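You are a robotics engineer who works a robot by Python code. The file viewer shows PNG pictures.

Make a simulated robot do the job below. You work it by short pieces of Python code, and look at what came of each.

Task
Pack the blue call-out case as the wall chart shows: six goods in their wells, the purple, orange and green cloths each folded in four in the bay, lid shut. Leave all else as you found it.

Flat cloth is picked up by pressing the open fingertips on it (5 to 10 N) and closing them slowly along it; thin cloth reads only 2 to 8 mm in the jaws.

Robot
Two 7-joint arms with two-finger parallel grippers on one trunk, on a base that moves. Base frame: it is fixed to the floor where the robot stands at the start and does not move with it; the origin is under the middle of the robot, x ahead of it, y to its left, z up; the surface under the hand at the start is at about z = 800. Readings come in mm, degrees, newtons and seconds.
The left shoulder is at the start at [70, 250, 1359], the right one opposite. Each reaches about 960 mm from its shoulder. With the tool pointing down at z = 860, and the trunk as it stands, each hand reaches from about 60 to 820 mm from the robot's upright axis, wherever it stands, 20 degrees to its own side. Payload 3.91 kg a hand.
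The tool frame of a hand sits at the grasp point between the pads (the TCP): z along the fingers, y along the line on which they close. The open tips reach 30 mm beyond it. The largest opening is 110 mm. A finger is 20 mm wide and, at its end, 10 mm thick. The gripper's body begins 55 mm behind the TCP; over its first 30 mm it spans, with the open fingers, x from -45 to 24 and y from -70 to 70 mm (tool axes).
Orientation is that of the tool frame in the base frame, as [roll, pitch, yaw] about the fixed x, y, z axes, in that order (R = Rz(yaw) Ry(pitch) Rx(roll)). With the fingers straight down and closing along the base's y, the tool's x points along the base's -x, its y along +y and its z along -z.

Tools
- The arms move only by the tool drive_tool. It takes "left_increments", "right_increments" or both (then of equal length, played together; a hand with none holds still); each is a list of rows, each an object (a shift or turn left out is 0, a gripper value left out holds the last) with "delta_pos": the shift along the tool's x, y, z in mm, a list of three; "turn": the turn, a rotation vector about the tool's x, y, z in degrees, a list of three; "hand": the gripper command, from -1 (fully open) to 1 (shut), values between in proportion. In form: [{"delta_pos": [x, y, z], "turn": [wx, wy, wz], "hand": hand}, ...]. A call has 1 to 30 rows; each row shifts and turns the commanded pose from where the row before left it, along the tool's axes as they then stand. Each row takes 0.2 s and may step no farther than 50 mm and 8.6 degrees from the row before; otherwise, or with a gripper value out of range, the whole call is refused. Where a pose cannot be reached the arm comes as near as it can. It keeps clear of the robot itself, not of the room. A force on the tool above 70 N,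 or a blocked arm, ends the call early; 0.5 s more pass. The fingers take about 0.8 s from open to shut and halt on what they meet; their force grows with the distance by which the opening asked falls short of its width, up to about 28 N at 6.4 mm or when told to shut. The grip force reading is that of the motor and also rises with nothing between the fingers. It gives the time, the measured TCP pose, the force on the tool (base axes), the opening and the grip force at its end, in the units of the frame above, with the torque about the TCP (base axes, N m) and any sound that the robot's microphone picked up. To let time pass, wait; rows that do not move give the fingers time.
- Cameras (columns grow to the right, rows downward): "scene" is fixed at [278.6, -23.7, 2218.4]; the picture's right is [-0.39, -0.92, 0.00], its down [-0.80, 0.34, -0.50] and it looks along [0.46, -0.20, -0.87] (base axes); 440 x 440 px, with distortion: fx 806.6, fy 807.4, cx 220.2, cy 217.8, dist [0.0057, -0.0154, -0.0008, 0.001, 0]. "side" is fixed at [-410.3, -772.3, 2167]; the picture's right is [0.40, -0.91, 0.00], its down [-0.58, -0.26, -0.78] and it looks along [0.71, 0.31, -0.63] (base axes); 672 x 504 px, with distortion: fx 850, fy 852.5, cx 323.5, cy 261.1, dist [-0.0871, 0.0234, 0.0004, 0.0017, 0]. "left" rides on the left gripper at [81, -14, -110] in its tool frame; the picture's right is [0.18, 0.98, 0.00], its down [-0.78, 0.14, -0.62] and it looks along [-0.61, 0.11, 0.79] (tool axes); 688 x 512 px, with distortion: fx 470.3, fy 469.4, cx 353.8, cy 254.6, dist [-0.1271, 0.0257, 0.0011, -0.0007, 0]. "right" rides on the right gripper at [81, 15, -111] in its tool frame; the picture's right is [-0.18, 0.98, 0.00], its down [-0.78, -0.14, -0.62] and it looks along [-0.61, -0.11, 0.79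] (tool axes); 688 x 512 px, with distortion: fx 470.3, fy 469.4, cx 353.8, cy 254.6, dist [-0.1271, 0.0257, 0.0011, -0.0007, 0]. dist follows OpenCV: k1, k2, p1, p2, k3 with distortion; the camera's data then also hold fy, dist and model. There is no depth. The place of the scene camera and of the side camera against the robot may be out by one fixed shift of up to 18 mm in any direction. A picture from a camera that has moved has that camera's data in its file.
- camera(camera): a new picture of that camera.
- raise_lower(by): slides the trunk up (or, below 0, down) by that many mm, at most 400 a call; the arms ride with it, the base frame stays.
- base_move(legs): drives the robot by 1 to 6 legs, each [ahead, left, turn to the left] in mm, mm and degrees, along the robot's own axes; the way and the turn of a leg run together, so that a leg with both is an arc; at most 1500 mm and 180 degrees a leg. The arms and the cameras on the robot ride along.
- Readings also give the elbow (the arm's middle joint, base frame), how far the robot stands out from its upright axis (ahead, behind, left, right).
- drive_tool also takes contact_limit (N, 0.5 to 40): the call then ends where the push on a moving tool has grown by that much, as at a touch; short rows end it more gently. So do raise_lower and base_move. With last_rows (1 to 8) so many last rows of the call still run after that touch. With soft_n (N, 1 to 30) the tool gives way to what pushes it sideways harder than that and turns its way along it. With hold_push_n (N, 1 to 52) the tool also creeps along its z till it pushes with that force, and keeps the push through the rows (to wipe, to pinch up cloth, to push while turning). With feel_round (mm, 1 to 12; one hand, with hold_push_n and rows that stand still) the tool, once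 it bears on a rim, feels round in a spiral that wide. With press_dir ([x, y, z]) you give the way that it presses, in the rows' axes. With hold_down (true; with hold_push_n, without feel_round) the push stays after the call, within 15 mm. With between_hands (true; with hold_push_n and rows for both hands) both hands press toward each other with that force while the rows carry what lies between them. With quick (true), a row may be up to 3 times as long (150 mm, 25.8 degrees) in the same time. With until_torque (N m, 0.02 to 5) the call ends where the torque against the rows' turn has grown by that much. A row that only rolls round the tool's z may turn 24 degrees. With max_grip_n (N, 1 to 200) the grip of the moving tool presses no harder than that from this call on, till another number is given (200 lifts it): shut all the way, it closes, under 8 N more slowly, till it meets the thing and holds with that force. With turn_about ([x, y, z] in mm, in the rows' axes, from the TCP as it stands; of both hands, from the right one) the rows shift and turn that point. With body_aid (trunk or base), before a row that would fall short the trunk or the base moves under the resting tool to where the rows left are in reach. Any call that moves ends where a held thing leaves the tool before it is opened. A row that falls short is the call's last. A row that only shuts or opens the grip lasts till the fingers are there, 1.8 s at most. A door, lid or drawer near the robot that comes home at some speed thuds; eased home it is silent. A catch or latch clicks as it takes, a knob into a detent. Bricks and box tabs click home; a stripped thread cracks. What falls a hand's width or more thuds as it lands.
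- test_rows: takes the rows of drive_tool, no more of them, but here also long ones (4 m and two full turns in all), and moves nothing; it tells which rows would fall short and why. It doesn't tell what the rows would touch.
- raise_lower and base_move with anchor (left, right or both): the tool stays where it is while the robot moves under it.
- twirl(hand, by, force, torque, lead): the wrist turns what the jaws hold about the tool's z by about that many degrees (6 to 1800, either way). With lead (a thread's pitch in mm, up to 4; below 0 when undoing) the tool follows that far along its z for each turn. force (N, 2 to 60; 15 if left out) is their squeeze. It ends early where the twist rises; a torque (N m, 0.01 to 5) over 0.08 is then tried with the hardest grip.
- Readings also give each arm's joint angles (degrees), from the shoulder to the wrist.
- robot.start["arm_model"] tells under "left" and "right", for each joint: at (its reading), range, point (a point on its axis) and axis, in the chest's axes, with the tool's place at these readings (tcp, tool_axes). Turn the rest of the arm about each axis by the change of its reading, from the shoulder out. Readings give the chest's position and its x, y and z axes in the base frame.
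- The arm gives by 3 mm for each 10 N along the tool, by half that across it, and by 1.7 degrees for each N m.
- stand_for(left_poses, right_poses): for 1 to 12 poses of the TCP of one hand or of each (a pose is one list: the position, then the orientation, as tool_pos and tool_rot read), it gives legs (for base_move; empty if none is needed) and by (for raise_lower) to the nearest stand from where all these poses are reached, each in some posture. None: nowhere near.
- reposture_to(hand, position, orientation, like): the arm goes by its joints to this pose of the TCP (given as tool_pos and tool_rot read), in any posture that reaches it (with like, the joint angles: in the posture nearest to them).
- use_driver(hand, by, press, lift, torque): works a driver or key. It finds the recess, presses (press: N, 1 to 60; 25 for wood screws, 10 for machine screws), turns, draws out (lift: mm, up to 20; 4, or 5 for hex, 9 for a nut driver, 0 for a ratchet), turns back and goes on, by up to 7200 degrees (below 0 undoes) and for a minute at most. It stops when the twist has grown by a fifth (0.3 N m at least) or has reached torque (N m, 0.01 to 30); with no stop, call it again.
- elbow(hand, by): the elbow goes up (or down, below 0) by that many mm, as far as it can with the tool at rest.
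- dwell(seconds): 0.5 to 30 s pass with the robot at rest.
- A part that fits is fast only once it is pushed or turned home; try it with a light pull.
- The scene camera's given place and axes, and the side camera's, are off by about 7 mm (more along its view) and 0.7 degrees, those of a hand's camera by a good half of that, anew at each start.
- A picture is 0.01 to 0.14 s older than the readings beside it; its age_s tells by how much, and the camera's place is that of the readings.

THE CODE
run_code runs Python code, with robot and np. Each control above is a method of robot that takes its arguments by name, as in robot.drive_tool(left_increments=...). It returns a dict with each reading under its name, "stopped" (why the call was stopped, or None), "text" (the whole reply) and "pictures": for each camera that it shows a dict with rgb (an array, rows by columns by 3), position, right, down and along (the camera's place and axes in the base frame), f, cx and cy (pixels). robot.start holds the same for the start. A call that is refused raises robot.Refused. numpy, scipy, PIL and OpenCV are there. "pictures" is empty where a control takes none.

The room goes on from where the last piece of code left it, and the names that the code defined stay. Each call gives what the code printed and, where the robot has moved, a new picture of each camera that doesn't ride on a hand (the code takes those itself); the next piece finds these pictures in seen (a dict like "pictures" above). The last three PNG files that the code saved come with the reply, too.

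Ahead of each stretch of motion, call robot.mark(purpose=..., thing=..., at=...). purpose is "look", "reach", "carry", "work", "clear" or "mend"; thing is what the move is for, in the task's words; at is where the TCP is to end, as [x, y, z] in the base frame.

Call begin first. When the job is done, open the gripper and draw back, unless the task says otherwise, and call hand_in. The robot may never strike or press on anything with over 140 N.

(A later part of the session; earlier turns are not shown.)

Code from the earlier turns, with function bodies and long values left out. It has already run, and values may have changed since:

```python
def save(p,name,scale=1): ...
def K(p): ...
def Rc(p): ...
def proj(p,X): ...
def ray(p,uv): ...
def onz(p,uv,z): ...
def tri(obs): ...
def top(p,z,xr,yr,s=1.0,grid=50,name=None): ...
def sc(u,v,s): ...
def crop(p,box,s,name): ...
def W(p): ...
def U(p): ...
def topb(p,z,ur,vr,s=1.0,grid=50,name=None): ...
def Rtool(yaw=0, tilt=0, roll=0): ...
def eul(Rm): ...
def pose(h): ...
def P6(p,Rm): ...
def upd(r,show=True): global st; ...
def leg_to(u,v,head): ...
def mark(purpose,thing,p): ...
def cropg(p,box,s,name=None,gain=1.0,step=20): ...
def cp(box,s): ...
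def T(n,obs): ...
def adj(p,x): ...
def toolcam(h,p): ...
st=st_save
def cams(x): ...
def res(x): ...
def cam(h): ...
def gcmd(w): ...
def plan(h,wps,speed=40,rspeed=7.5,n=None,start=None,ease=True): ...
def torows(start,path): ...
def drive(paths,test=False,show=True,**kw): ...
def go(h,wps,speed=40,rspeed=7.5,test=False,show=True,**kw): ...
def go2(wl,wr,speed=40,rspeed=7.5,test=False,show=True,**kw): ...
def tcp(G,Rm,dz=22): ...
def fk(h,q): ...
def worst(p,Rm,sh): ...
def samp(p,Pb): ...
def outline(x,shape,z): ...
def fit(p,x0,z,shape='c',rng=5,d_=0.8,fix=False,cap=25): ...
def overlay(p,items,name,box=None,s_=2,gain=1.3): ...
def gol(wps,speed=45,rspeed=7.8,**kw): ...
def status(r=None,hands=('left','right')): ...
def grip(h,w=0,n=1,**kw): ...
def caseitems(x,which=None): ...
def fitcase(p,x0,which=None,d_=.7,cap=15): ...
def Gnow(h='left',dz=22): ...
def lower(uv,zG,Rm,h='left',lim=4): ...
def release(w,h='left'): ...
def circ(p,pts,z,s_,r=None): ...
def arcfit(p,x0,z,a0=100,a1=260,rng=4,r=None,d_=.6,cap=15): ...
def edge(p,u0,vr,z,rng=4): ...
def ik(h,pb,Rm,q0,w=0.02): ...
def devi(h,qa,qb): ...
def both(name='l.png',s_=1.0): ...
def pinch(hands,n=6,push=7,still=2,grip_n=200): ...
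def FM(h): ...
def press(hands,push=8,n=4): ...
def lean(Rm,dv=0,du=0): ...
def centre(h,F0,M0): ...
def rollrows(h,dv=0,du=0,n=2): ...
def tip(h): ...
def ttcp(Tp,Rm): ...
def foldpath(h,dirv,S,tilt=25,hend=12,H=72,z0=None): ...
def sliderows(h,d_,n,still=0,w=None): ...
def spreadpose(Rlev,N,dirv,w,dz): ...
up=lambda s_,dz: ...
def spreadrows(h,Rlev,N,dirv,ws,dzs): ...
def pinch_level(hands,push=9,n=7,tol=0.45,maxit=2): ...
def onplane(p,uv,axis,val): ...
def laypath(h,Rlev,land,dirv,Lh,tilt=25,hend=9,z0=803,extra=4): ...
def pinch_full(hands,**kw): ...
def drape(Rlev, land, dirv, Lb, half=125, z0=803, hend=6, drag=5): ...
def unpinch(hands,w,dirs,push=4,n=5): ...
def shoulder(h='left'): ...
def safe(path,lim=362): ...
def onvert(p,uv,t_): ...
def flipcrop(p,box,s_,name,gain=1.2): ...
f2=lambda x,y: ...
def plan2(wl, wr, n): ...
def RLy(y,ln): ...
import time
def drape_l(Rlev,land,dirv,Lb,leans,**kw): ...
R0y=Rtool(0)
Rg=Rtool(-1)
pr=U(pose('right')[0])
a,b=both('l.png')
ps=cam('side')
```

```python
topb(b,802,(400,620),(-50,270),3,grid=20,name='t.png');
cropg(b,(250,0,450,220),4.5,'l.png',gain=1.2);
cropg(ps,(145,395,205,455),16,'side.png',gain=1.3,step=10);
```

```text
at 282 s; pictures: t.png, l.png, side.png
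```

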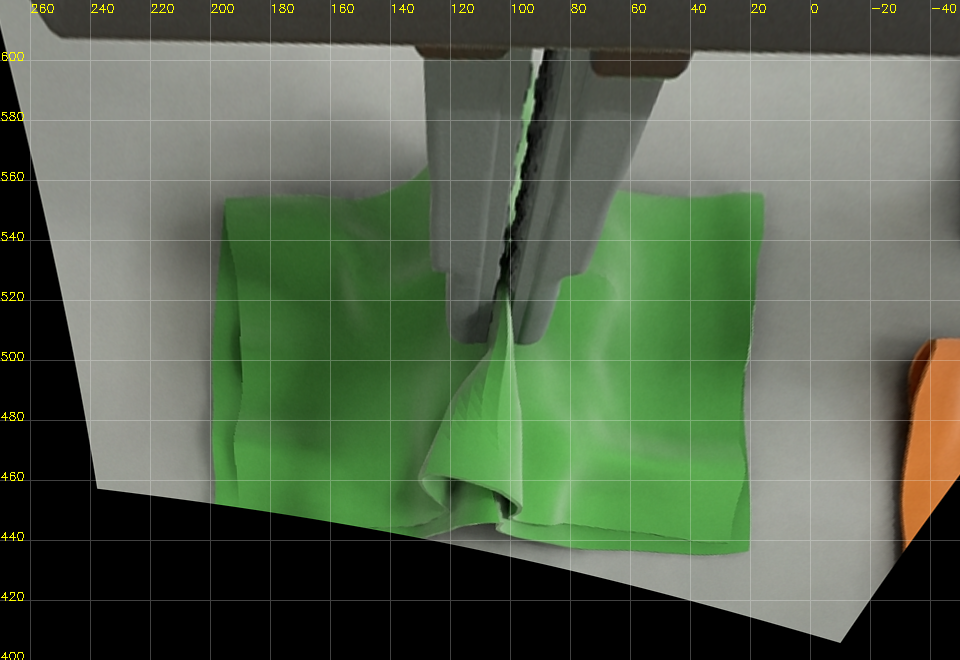

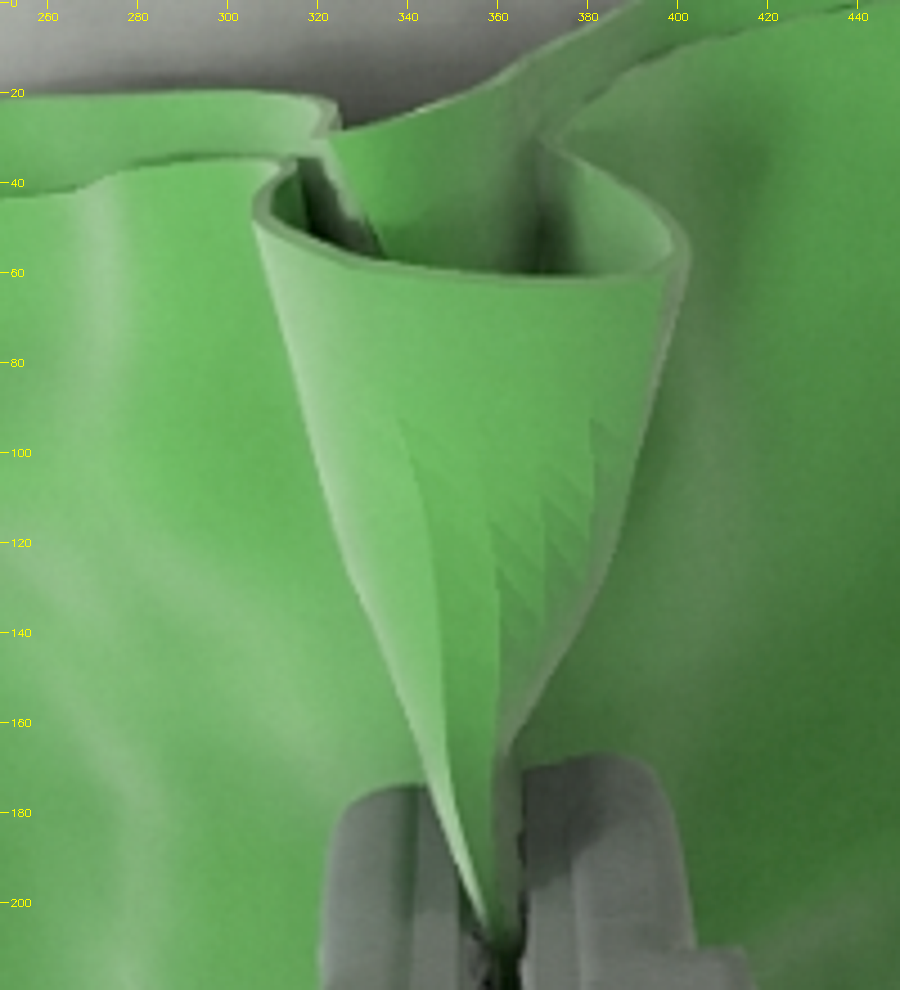

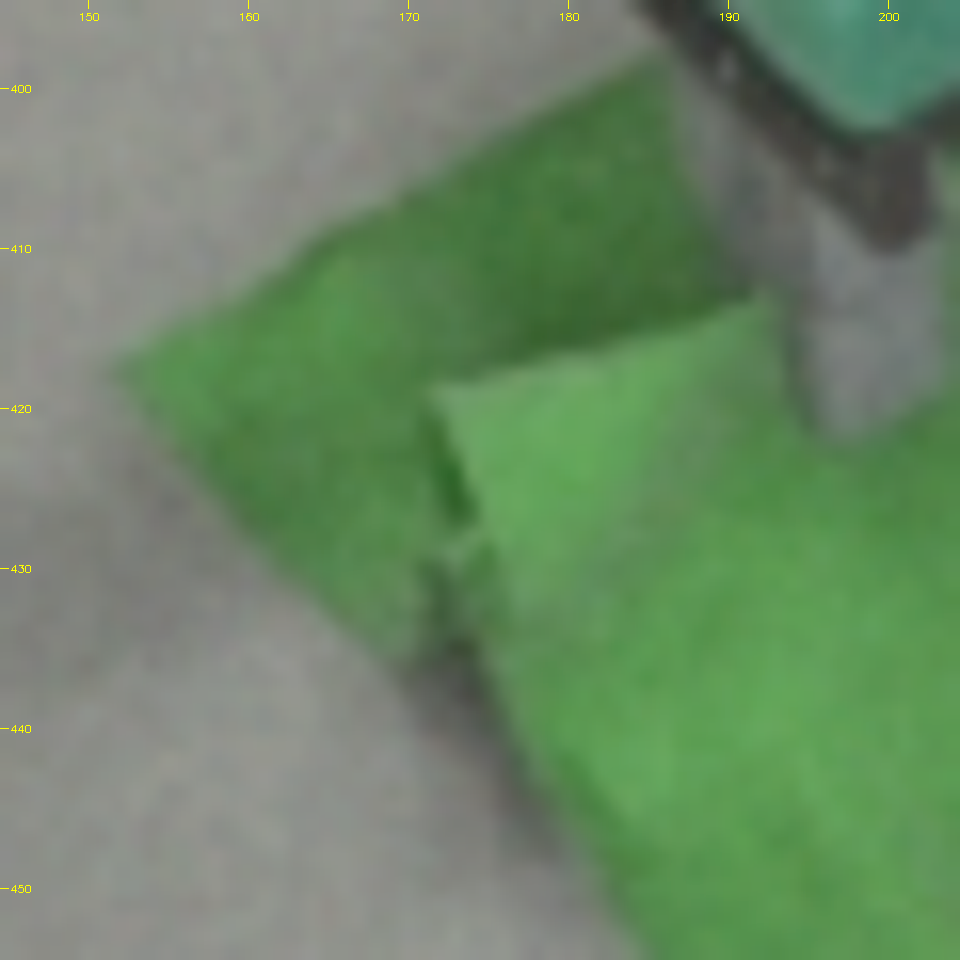

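```python
mark('carry','green cloth',(495,108,975))
go('right',[(np.array([495,108,975.]),Rg,0)],speed=18)
a,b=both('l.png')
ps=cam('side'); cropg(ps,(120,340,280,494),6,'side.png');
```

```text
right tcp [495.6 108.  974.9] G [495.6 107.9 952.9] z [-0.0, -0.01, -1.0] w 2.9 gf 27.9 F [ 0.1 -0.1 -0.3] elb [ 469.  -263.6 1138. ] q [85, -20, -82, 56, 80, -95, 90] chest z 1170.1
at 284 s; pictures: scene, side, l.png, side.png
```

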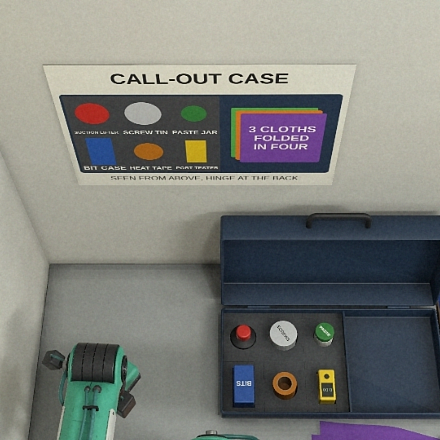

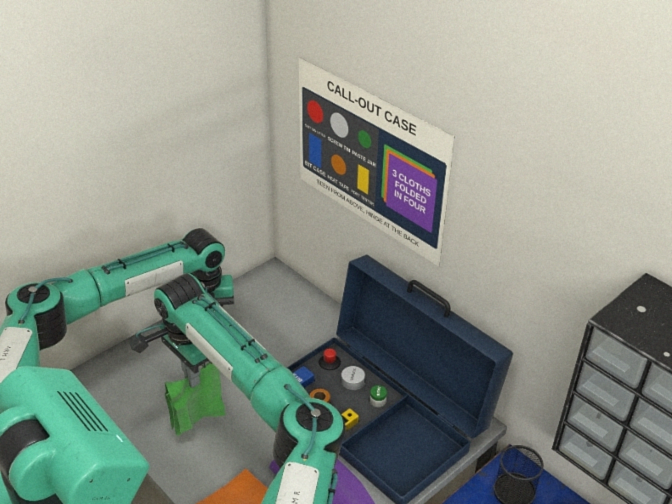

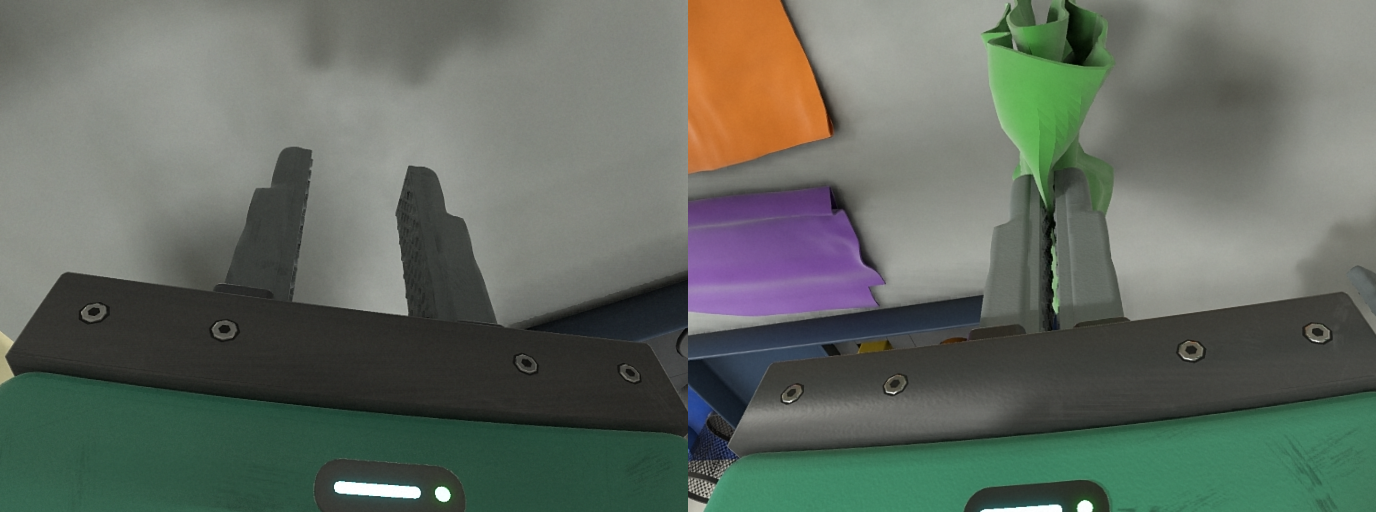

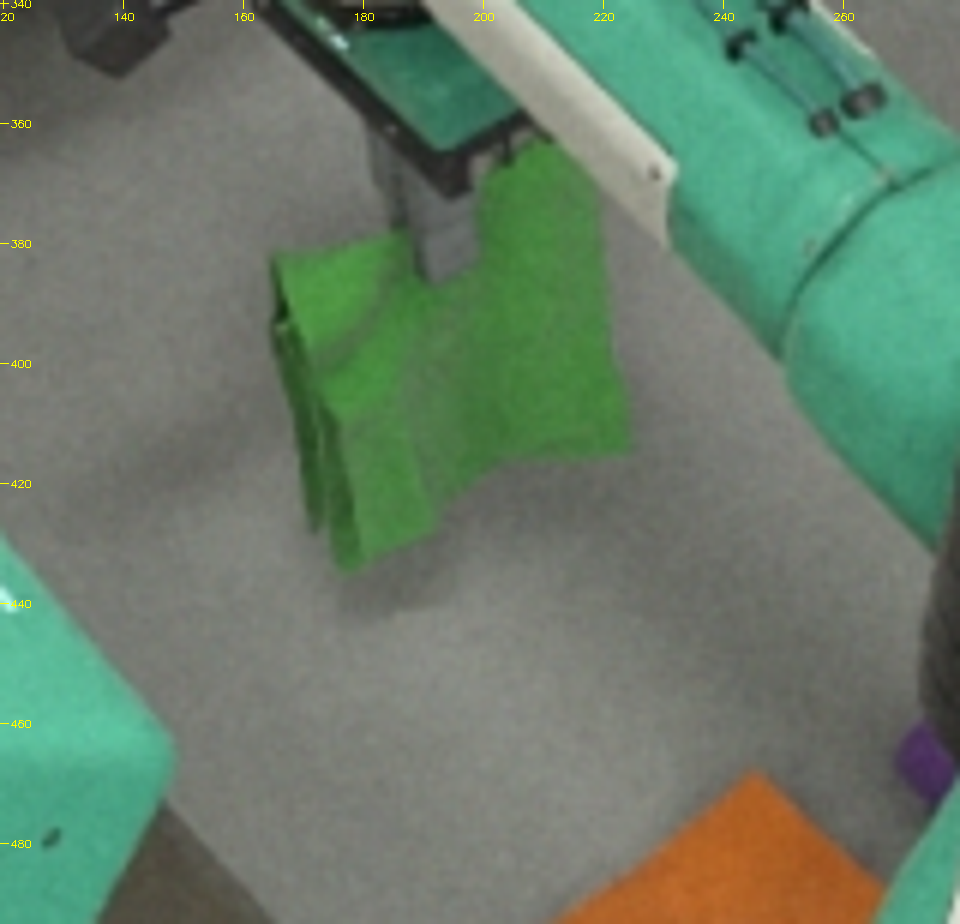

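```python
for uv,vv in [((177,435),98),((172,428),118),((224,415),90),((203,416),105),((192,427),95),((165,382),108),((193,387),98)]: print(uv,onplane(ps,uv,1,vv))
print(tip('right'))
def RB(l_,yaw=90): return lean(Rtool(yaw),-l_,0)
print(U(RB(35)[:,2]))
wp=[(ttcp([560,30,985],RB(5,20)),RB(5,20),0),(ttcp([680,-130,990],RB(20,62)),RB(20,62),0),(ttcp([790,-208,962],RB(33)),RB(33),0),(ttcp([822,-213,935],RB(35)),RB(35),0)]
r=go('right',wp,speed=34,test=True)
q,e,err=ik('right',wp[-1][0],wp[-1][1],np.array(st['right_joint angles'])); print(q,e,err)
```

```text
(177, 435) [442.6  98.  841.4]
(172, 428) [444.8 118.  842.9]
(224, 415) [551.8  90.  822.4]
(203, 416) [511.3 105.  838.2]
(192, 427) [476.9  95.  840.7]
(165, 382) [441.7 108.  988. ]
(193, 387) [493.8  98.  943.8]
[495.6 107.8 944.9]
[ 0.6  0.  -0.8]
17 rows: every row is in reach
[  96.    23.  -108.    79.3   62.9  -66.    -9.1] [ 547.2 -540.4 1204.9] 0.011497125284079665
at 285 s; pictures: scene, side
```

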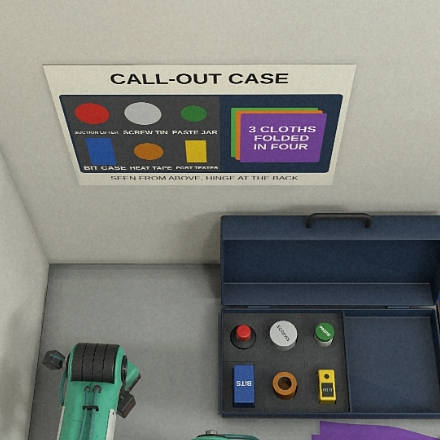

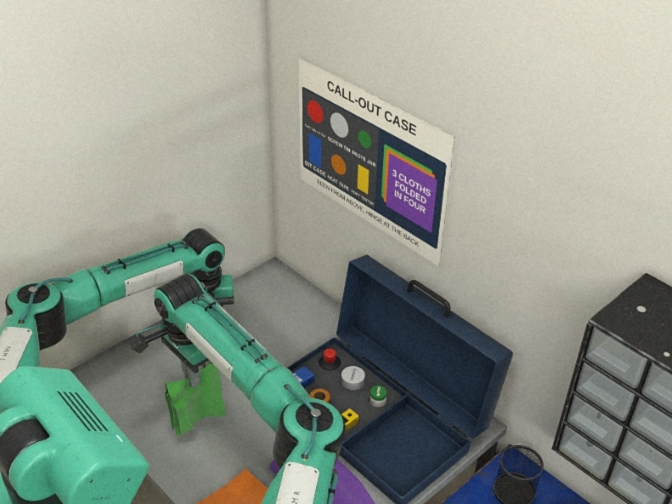

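```python
mark('carry','green cloth',wp[-1][0])
go('right',wp,speed=32)
time.sleep(1.5)
b=cam('right'); save(b,'l.png',1.5)
ps=cam('side'); cropg(ps,(330,300,530,504),4.5,'side.png');
q=cam('scene'); cropg(q,(300,250,440,440),5,'scene.png',gain=1.2);
```

```text
right tcp [ 803.7 -213.9  957.8] G [ 816.4 -213.8  939.8] z [0.57, 0.0, -0.82] w 2.9 gf 27.8 F [ 0.2  0.7 -0.1] elb [ 547.9 -555.2 1169.1] q [90, 24, -98, 81, 57, -72, -11] chest z 1170.1
at 291 s; pictures: scene, side, l.png, side.png, scene.png
```

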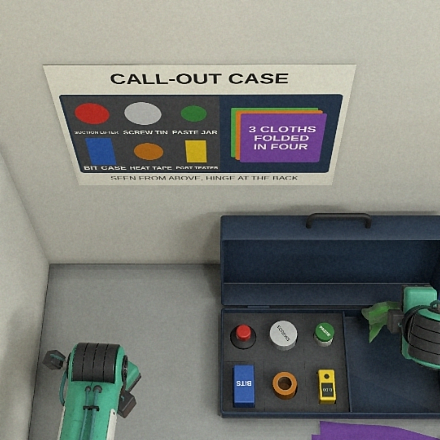

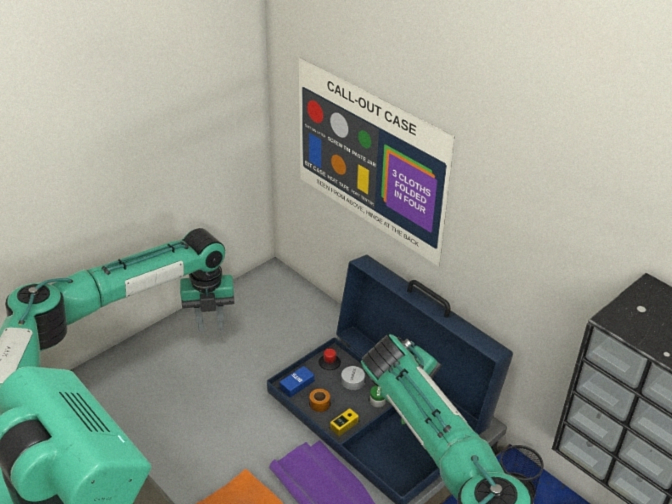

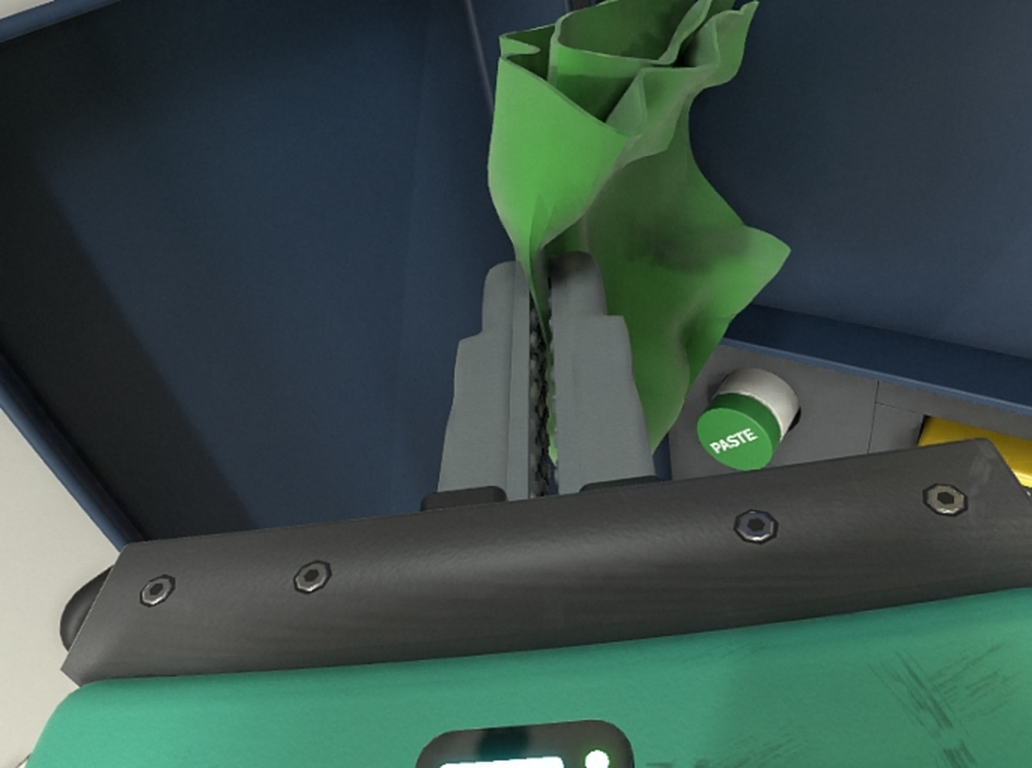

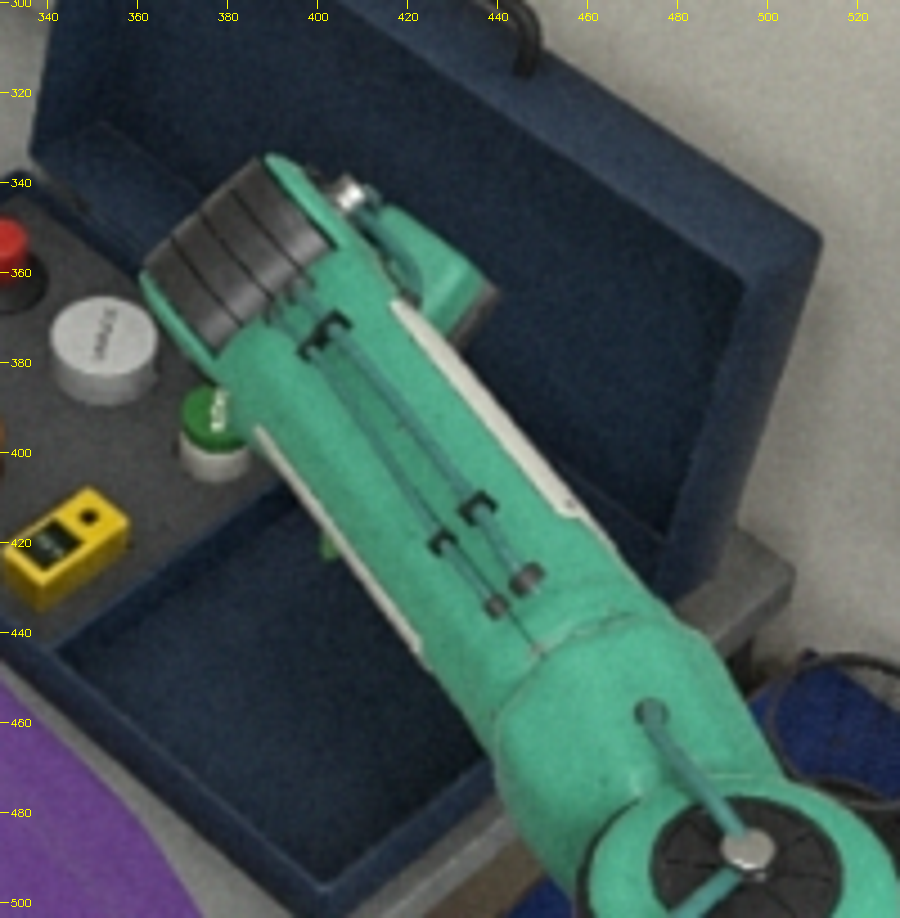

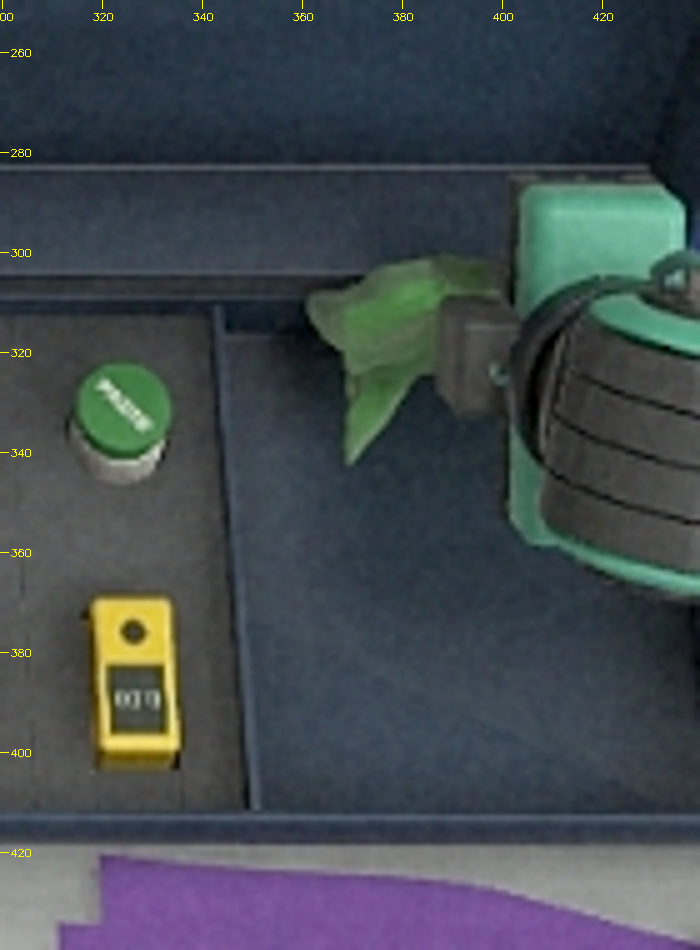

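```python
T('corner',[(b,(526.5,167)),(q,(369.5,342.5))]); T('corner',[(b,(526.5,167)),(ps,(402,422))])
print(tip('right'))
for uv in [(480,226),(560,242),(685,268)]: print('divider top',U(onz(b,uv,825)),U(onz(b,uv,817)))
for uv in [(505,203),(600,220),(685,237)]: print('divider foot',U(onz(b,uv,803)))
for uv in [(344.5,316),(351,411),(400,317),(400,412.5)]: print('scene',U(onz(q,uv,806)),U(onz(q,uv,829)))
T('p2',[(b,(504,1)),(ps,(402,422))]);
for z in (820,830,840): print(U(onz(b,(504,1),z)))
```

```text
corner [ 799.  -172.9  828.9] [1.1, 1.1]
corner [ 793.3 -180.9  844.6] [1.4, 1.4]
[ 821.  -213.8  933.2]
divider top [ 826.7 -125.7  825. ] [ 830.3 -119.3  817. ]
divider top [ 778.8 -126.9  825. ] [ 780.6 -120.6  817. ]
divider top [ 715.5 -128.4  825. ] [ 715.  -122.1  817. ]
divider foot [ 819.2 -130.3  803. ]
divider foot [ 762.6 -131.2  803. ]
divider foot [ 718.5 -131.4  803. ]
scene [ 861.8 -135.1  806. ] [ 852.1 -131.4  829. ]
scene [ 680.6 -132.9  806. ] [ 673.9 -129.3  829. ]
scene [ 859.8 -239.1  806. ] [ 850.1 -233.7  829. ]
scene [ 678.  -219.2  806. ] [ 671.3 -214.1  829. ]
p2 [ 729.5 -267.5  980. ] [28.6, 28.6]
[ 811.6 -251.8  820. ]
[ 807.9 -253.9  830. ]
[ 804.2 -256.   840. ]
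at 291 s; pictures: none, as the robot has not moved
```

```python
def bayp(pts,v=-213,yaw=90): return [(ttcp([u_,v,z_],RB(l_,yaw)),RB(l_,yaw),0) for u_,z_,l_ in pts]
wp=bayp([(837,920,35),(828,903,35),(795,882,34),(757,850,33),(728,827,32),(710,817,32)])
r=go('right',wp,speed=13,test=True)
mark('carry','green cloth',wp[-1][0])
go('right',wp,speed=13)
b=cam('right'); save(b,'l.png',1.5)
q=cam('scene'); cropg(q,(300,270,440,440),5,'scene.png',gain=1.2);
```

```text
17 rows: every row is in reach
right tcp [ 694.3 -213.6  842.4] G [ 705.9 -213.5  823.7] z [0.53, 0.0, -0.85] w 2.9 gf 27.5 F [0.3 0.7 0. ] elb [ 541.4 -567.7 1113. ] q [82, 26, -103, 95, 47, -74, 5] chest z 1171.2
at 295 s; pictures: scene, side, l.png, scene.png
```

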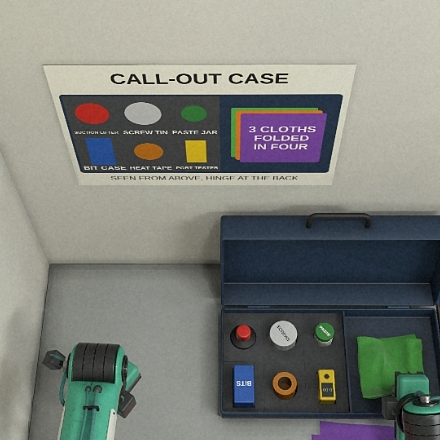

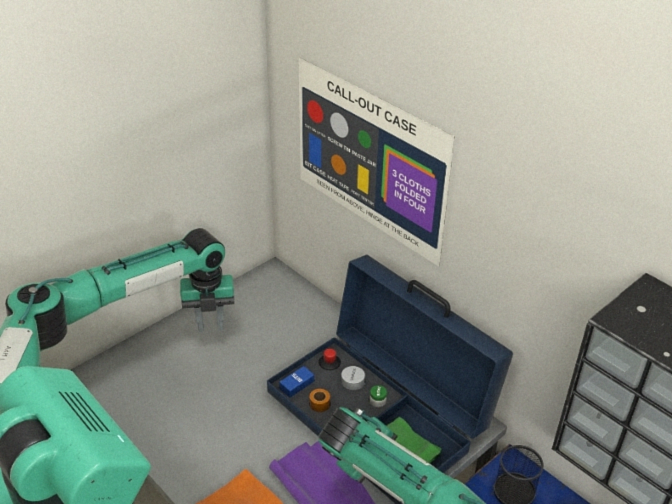

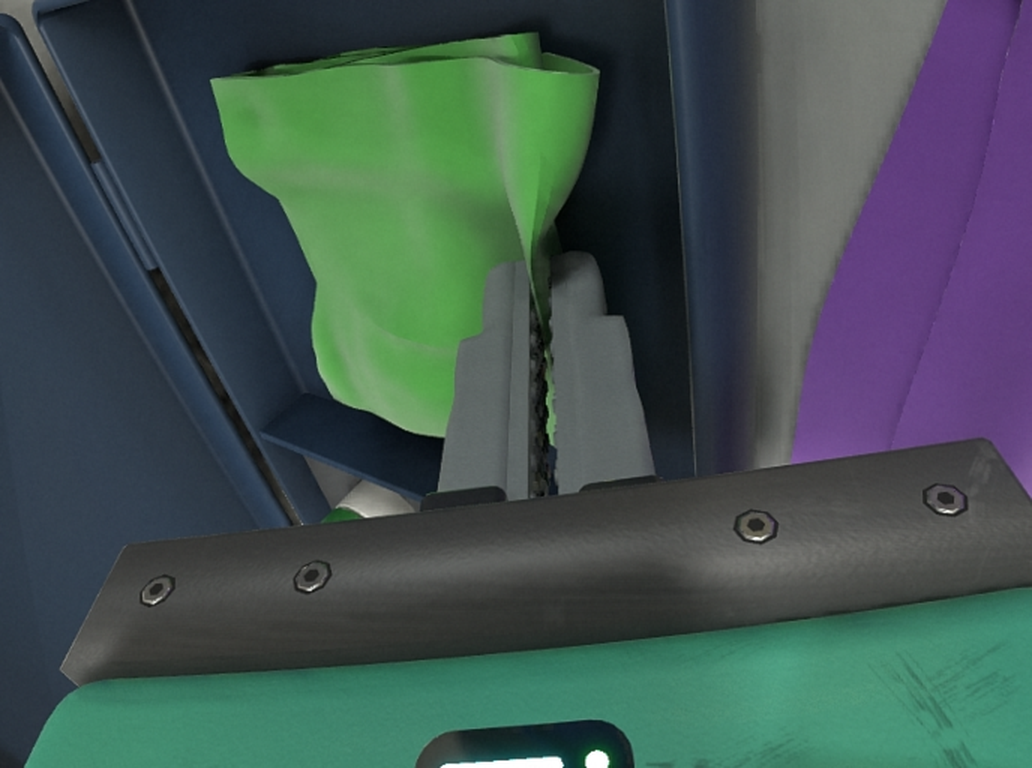

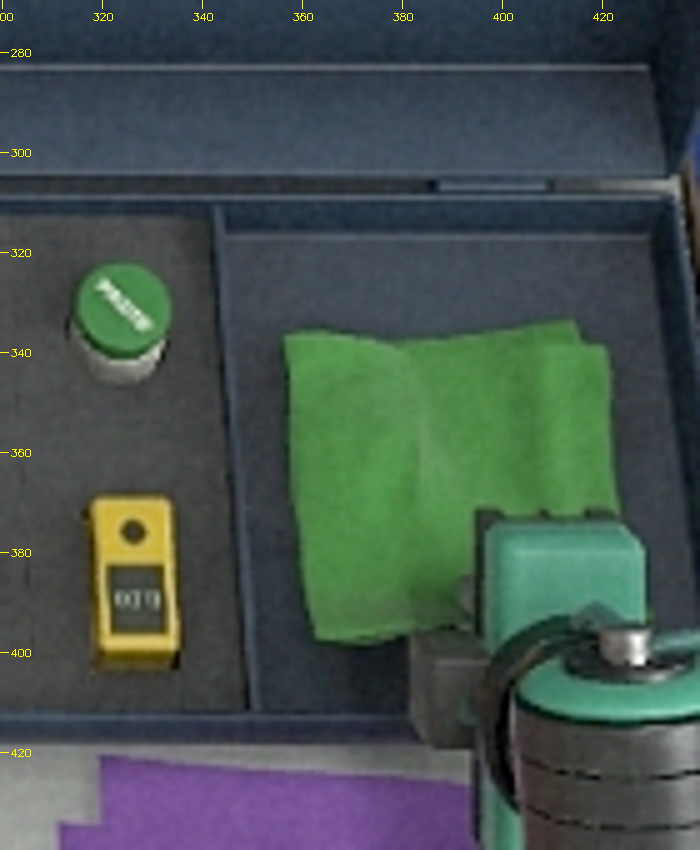

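```python
mark('clear','green cloth',(660,-213,895))
grip('right',11,n=2)
pr,Rr=pose('right'); pr=U(pr); zt=U(Rr[:,2])
wp=[(pr-zt*22+[-2,0,0],RB(32),11),(pr-zt*62,RB(30),14),(ttcp([560,-195,895],RB(12,50)),RB(12,50),40),(ttcp([428,-163,880],R0y),R0y,70)]
go('right',wp[:2],speed=18)
mark('reach','orange cloth',wp[-1][0])
go('right',wp[2:],speed=35)
b=cam('right'); 
topb(b,802,(340,560),(-330,0),3,grid=20,name='t.png');
q=cam('scene'); cropg(q,(330,290,440,430),6,'scene.png',gain=1.2);
ps=cam('side'); cropg(ps,(340,390,480,504),6,'side.png');
```

```text
right tcp [ 694.  -213.2  842.4] G [ 705.6 -213.2  823.7] z [0.53, 0.0, -0.85] w 10.9 gf 0.1 F [0.3 0.7 0.1] elb [ 542.3 -567.2 1113.2] q [82, 26, -103, 95, 47, -74, 5] chest z 1171.2
right tcp [ 661.7 -213.4  895.3] G [ 672.8 -213.4  876.3] z [0.5, 0.0, -0.86] w 14.1 gf 0.1 F [0.2 0.6 0. ] elb [ 543.5 -577.6 1141.1] q [86, 28, -101, 102, 52, -80, 7] chest z 1170.7
right tcp [ 427.7 -163.6  910.1] G [ 427.6 -163.8  888.1] z [-0.01, -0.01, -1.0] w 70.1 gf 0.0 F [ 0.2 -0.1  0. ] elb [ 533.3 -515.6 1052.1] q [72, 18, -83, 116, 75, -99, 110] chest z 1171.0
at 300 s; pictures: scene, side, t.png, scene.png, side.png
```

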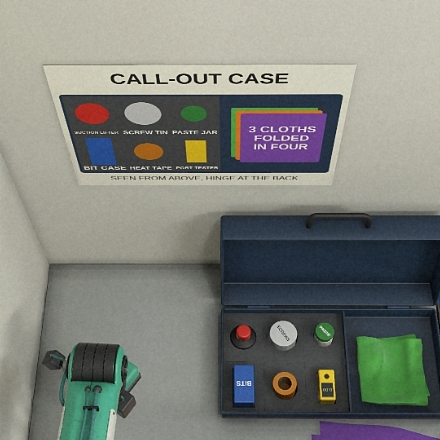

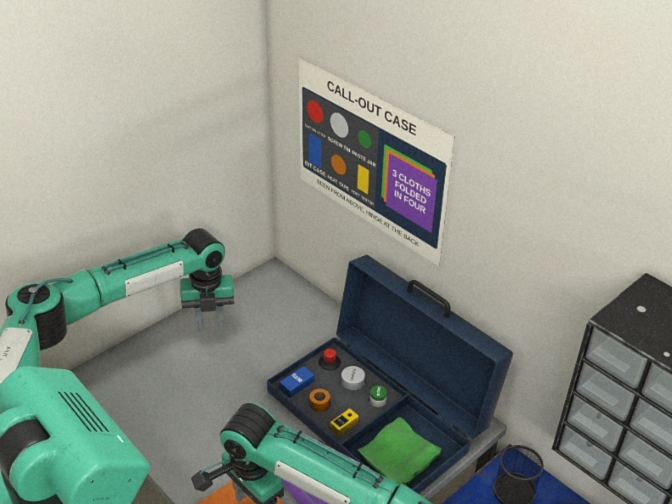

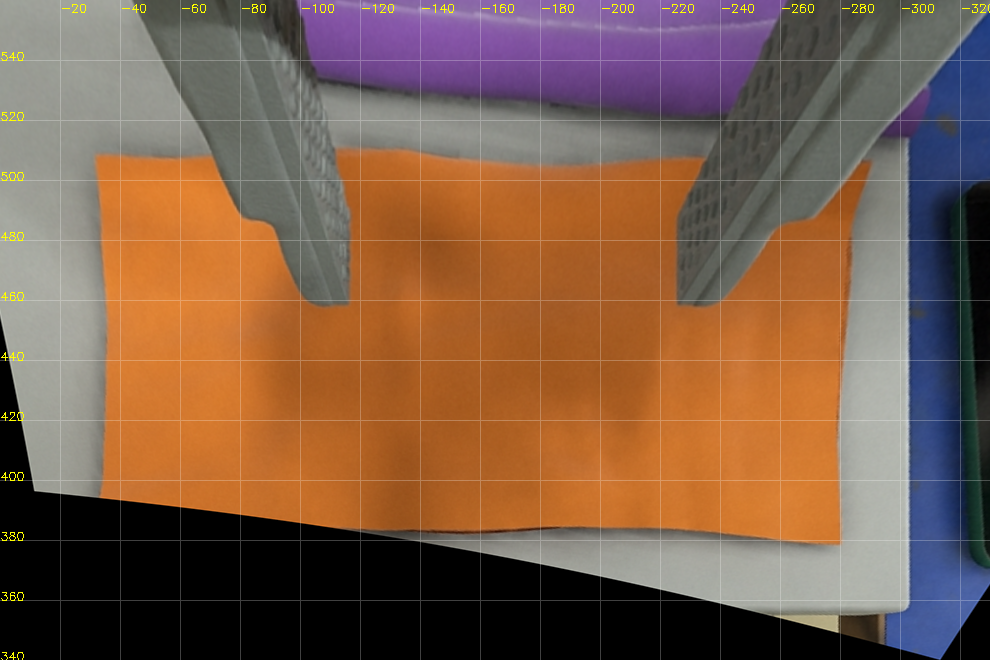

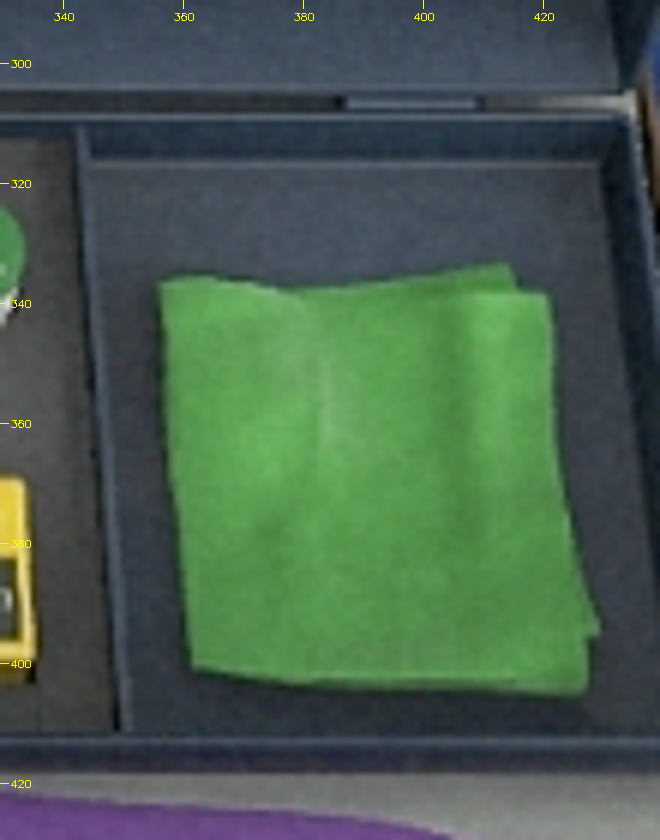

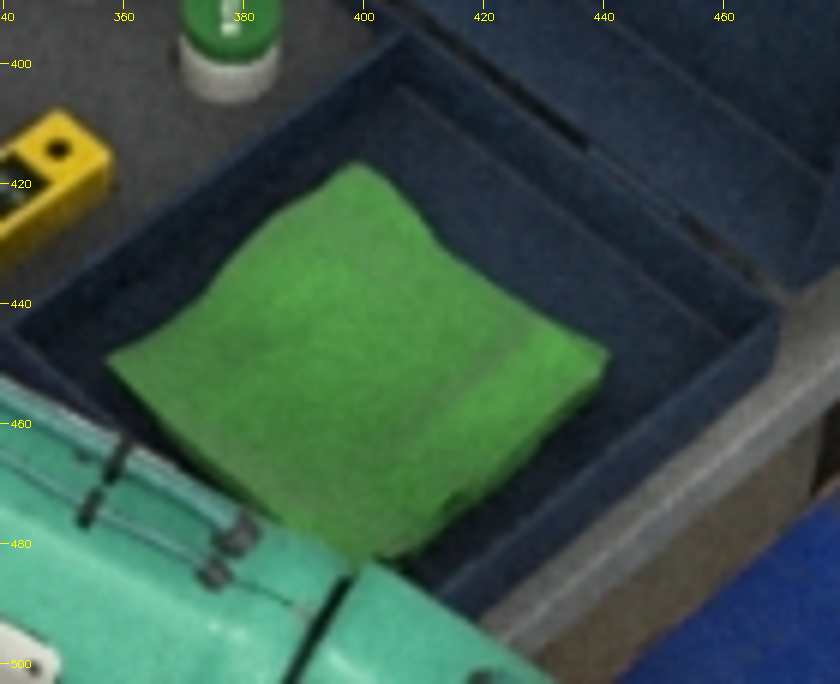

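```python
Rg=Rtool(0)
wp=[(ttcp([444,-158,835],Rg),Rg,64),(ttcp([446,-158,806.5],Rg),Rg,64)]
mark('reach','orange cloth',(446,-158,832))
r=go('right',wp,speed=25)
assert not r['stopped'] and abs(tip('right')[2]-806.5)<3
mark('work','orange cloth',(446,-158,832))
pinch_full(['right'],push=8,n=12)
b=cam('right'); 
topb(b,802,(340,560),(-330,0),3,grid=20,name='t.png'); save(b,'l.png',1.5)
```

```text
right tcp [ 445.6 -157.5  836.3] G [ 445.7 -157.5  814.3] z [0.0, 0.0, -1.0] w 64.3 gf 0.0 F [ 0.  -0.1  0. ] elb [ 520.3 -521.3 1018.2] q [66, 18, -88, 110, 67, -93, 105] chest z 1171.0
right tcp [ 445.6 -157.6  831.1] G [ 445.7 -157.6  809.1] z [0.01, 0.0, -1.0] w 64.3 gf 0.2 F [-1.2 -1.5 10.6] elb [ 518.6 -521.7 1014.8] q [66, 19, -88, 110, 66, -92, 105] chest z 1171.1
right load centre along y 0.3 of 35.0 fz 10.6
right tcp [ 445.7 -157.3  831.2] G [ 445.7 -157.3  809.2] z [-0.0, 0.0, -1.0] w 9.9 gf 26.5 F [-1.2  0.6  7.3] elb [ 519.  -522.9 1014.1] q [66, 19, -88, 110, 66, -92, 104] chest z 1170.9
at 309 s; pictures: scene, side, t.png, l.png
```

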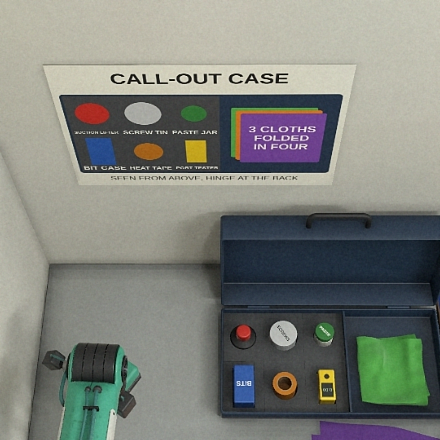

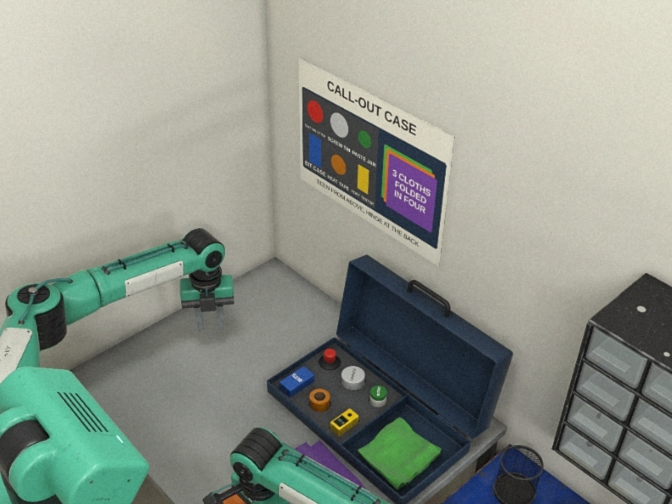

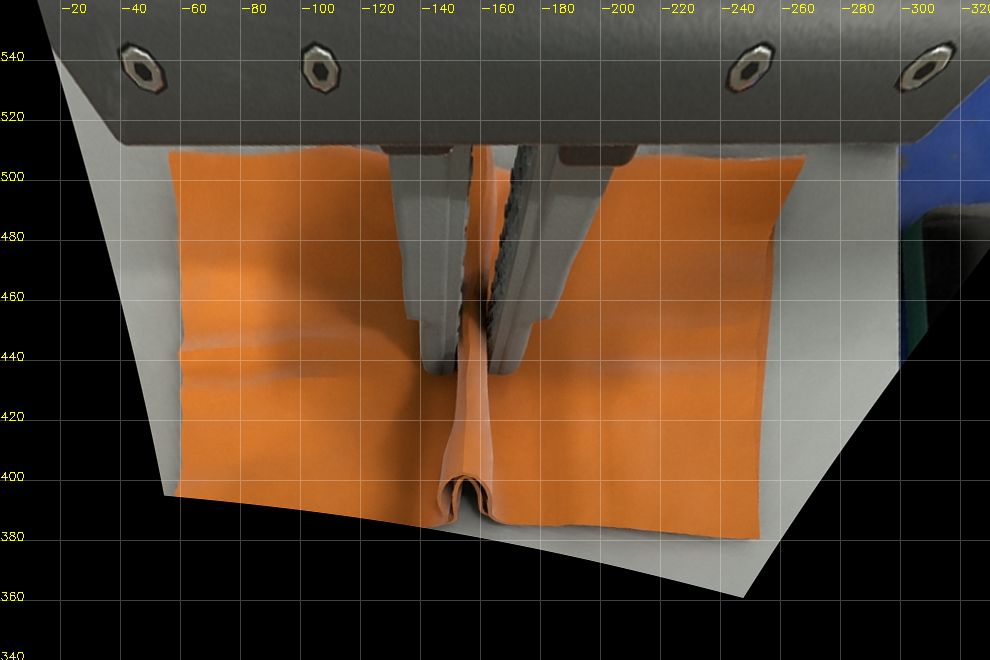

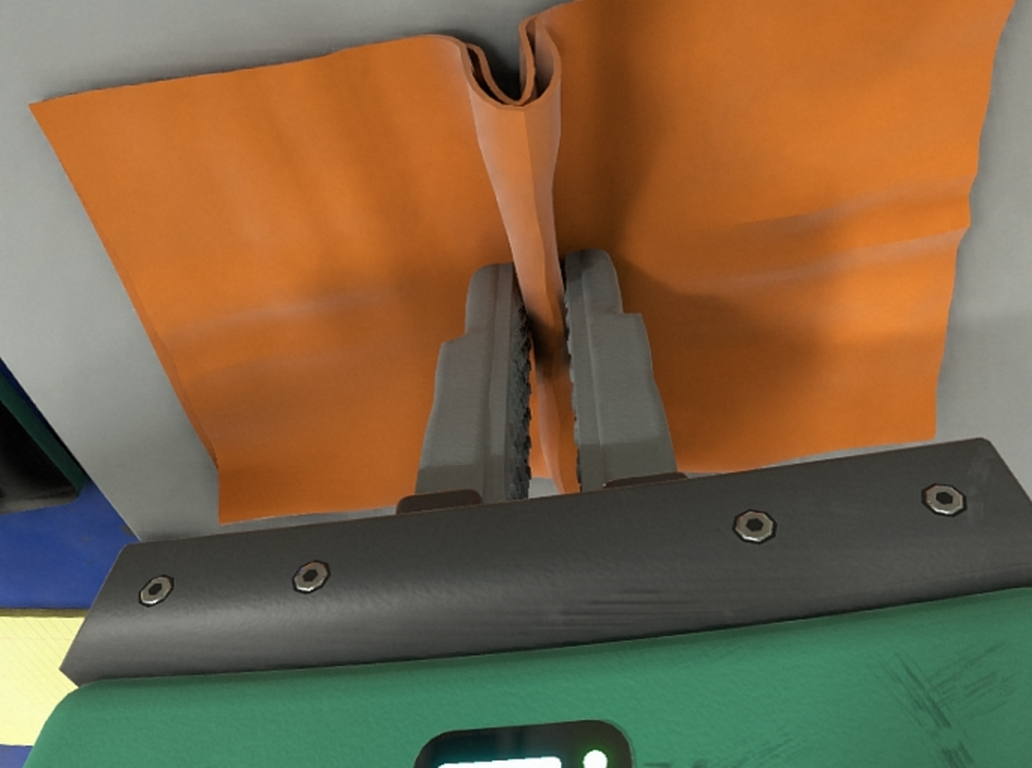

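```python
mark('carry','orange cloth',(450,-158,975))
go('right',[(np.array([446,-157.5,850.]),Rg,0),(np.array([450,-158,975.]),Rg,0)],speed=16)
b=cam('right'); save(b,'l.png',1.5)
ps=cam('side'); cropg(ps,(160,380,340,504),5,'side.png');
```

```text
right tcp [ 448.9 -159.4  972.5] G [ 448.9 -159.3  950.5] z [-0.0, 0.0, -1.0] w 9.6 gf 25.6 F [-0.1 -0.1 -0.2] elb [ 545.1 -512.9 1102. ] q [79, 18, -80, 114, 83, -100, 109] chest z 1170.9
at 312 s; pictures: scene, side, l.png, side.png
```

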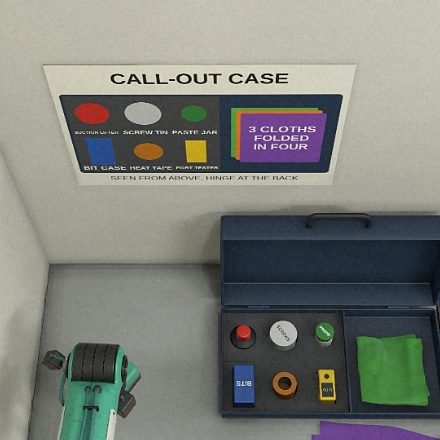

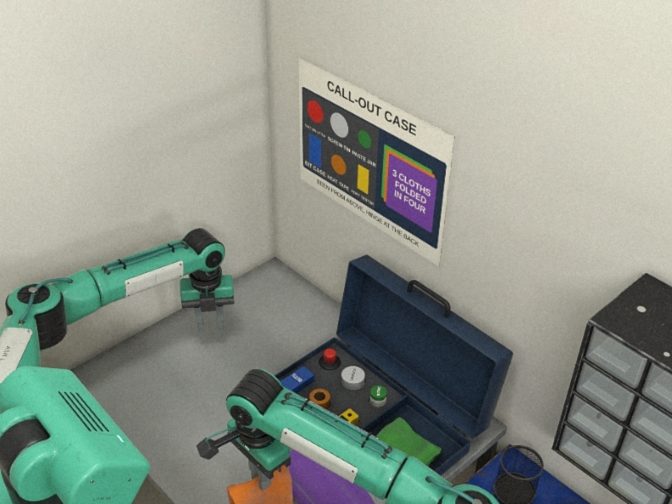

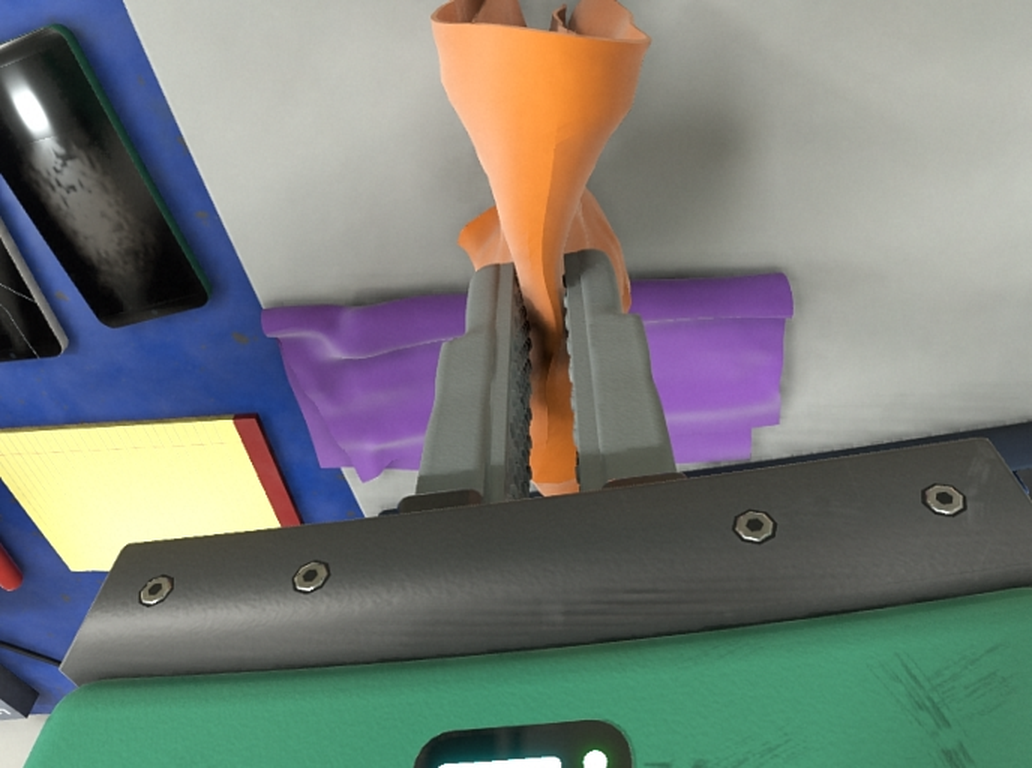

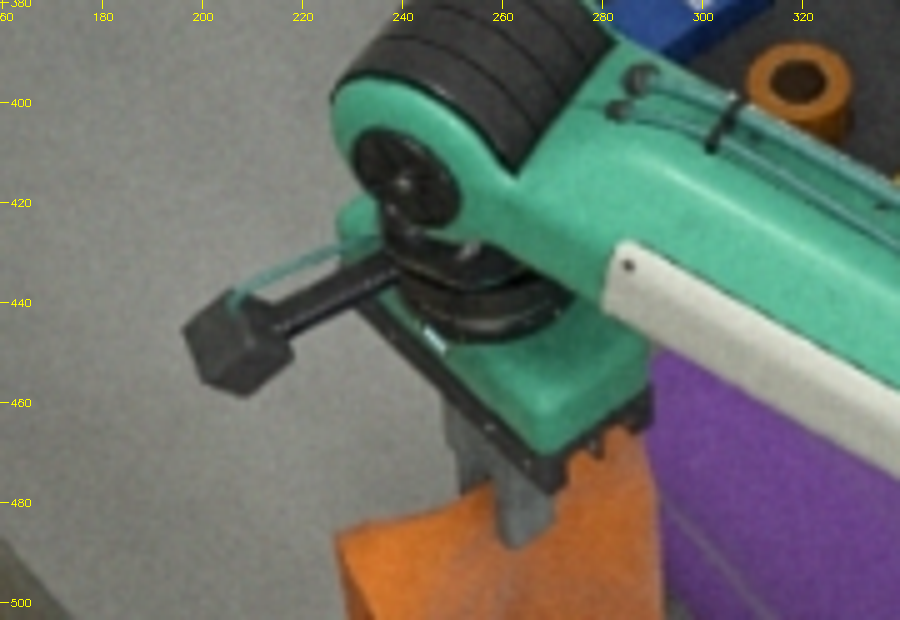

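```python
wp=[(ttcp([560,-180,975],RB(8,25)),RB(8,25),0),(ttcp([700,-205,975],RB(23,68)),RB(23,68),0),(ttcp([785,-213,958],RB(33)),RB(33),0),(ttcp([822,-214,938],RB(35)),RB(35),0)]
mark('carry','orange cloth',wp[-1][0])
go('right',wp,speed=28)
time.sleep(1.5)
b=cam('right'); save(b,'l.png',1.5)
q=cam('scene'); cropg(q,(330,280,440,430),6,'scene.png',gain=1.2);
```

```text
right tcp [ 805.  -214.8  962.8] G [ 817.7 -214.9  944.8] z [0.57, -0.0, -0.82] w 3.5 gf 7.7 F [0.1 0.5 0. ] elb [ 547.4 -556.2 1161.8] q [89, 25, -96, 80, 56, -74, -12] chest z 1169.8
at 318 s; pictures: scene, side, l.png, scene.png
```

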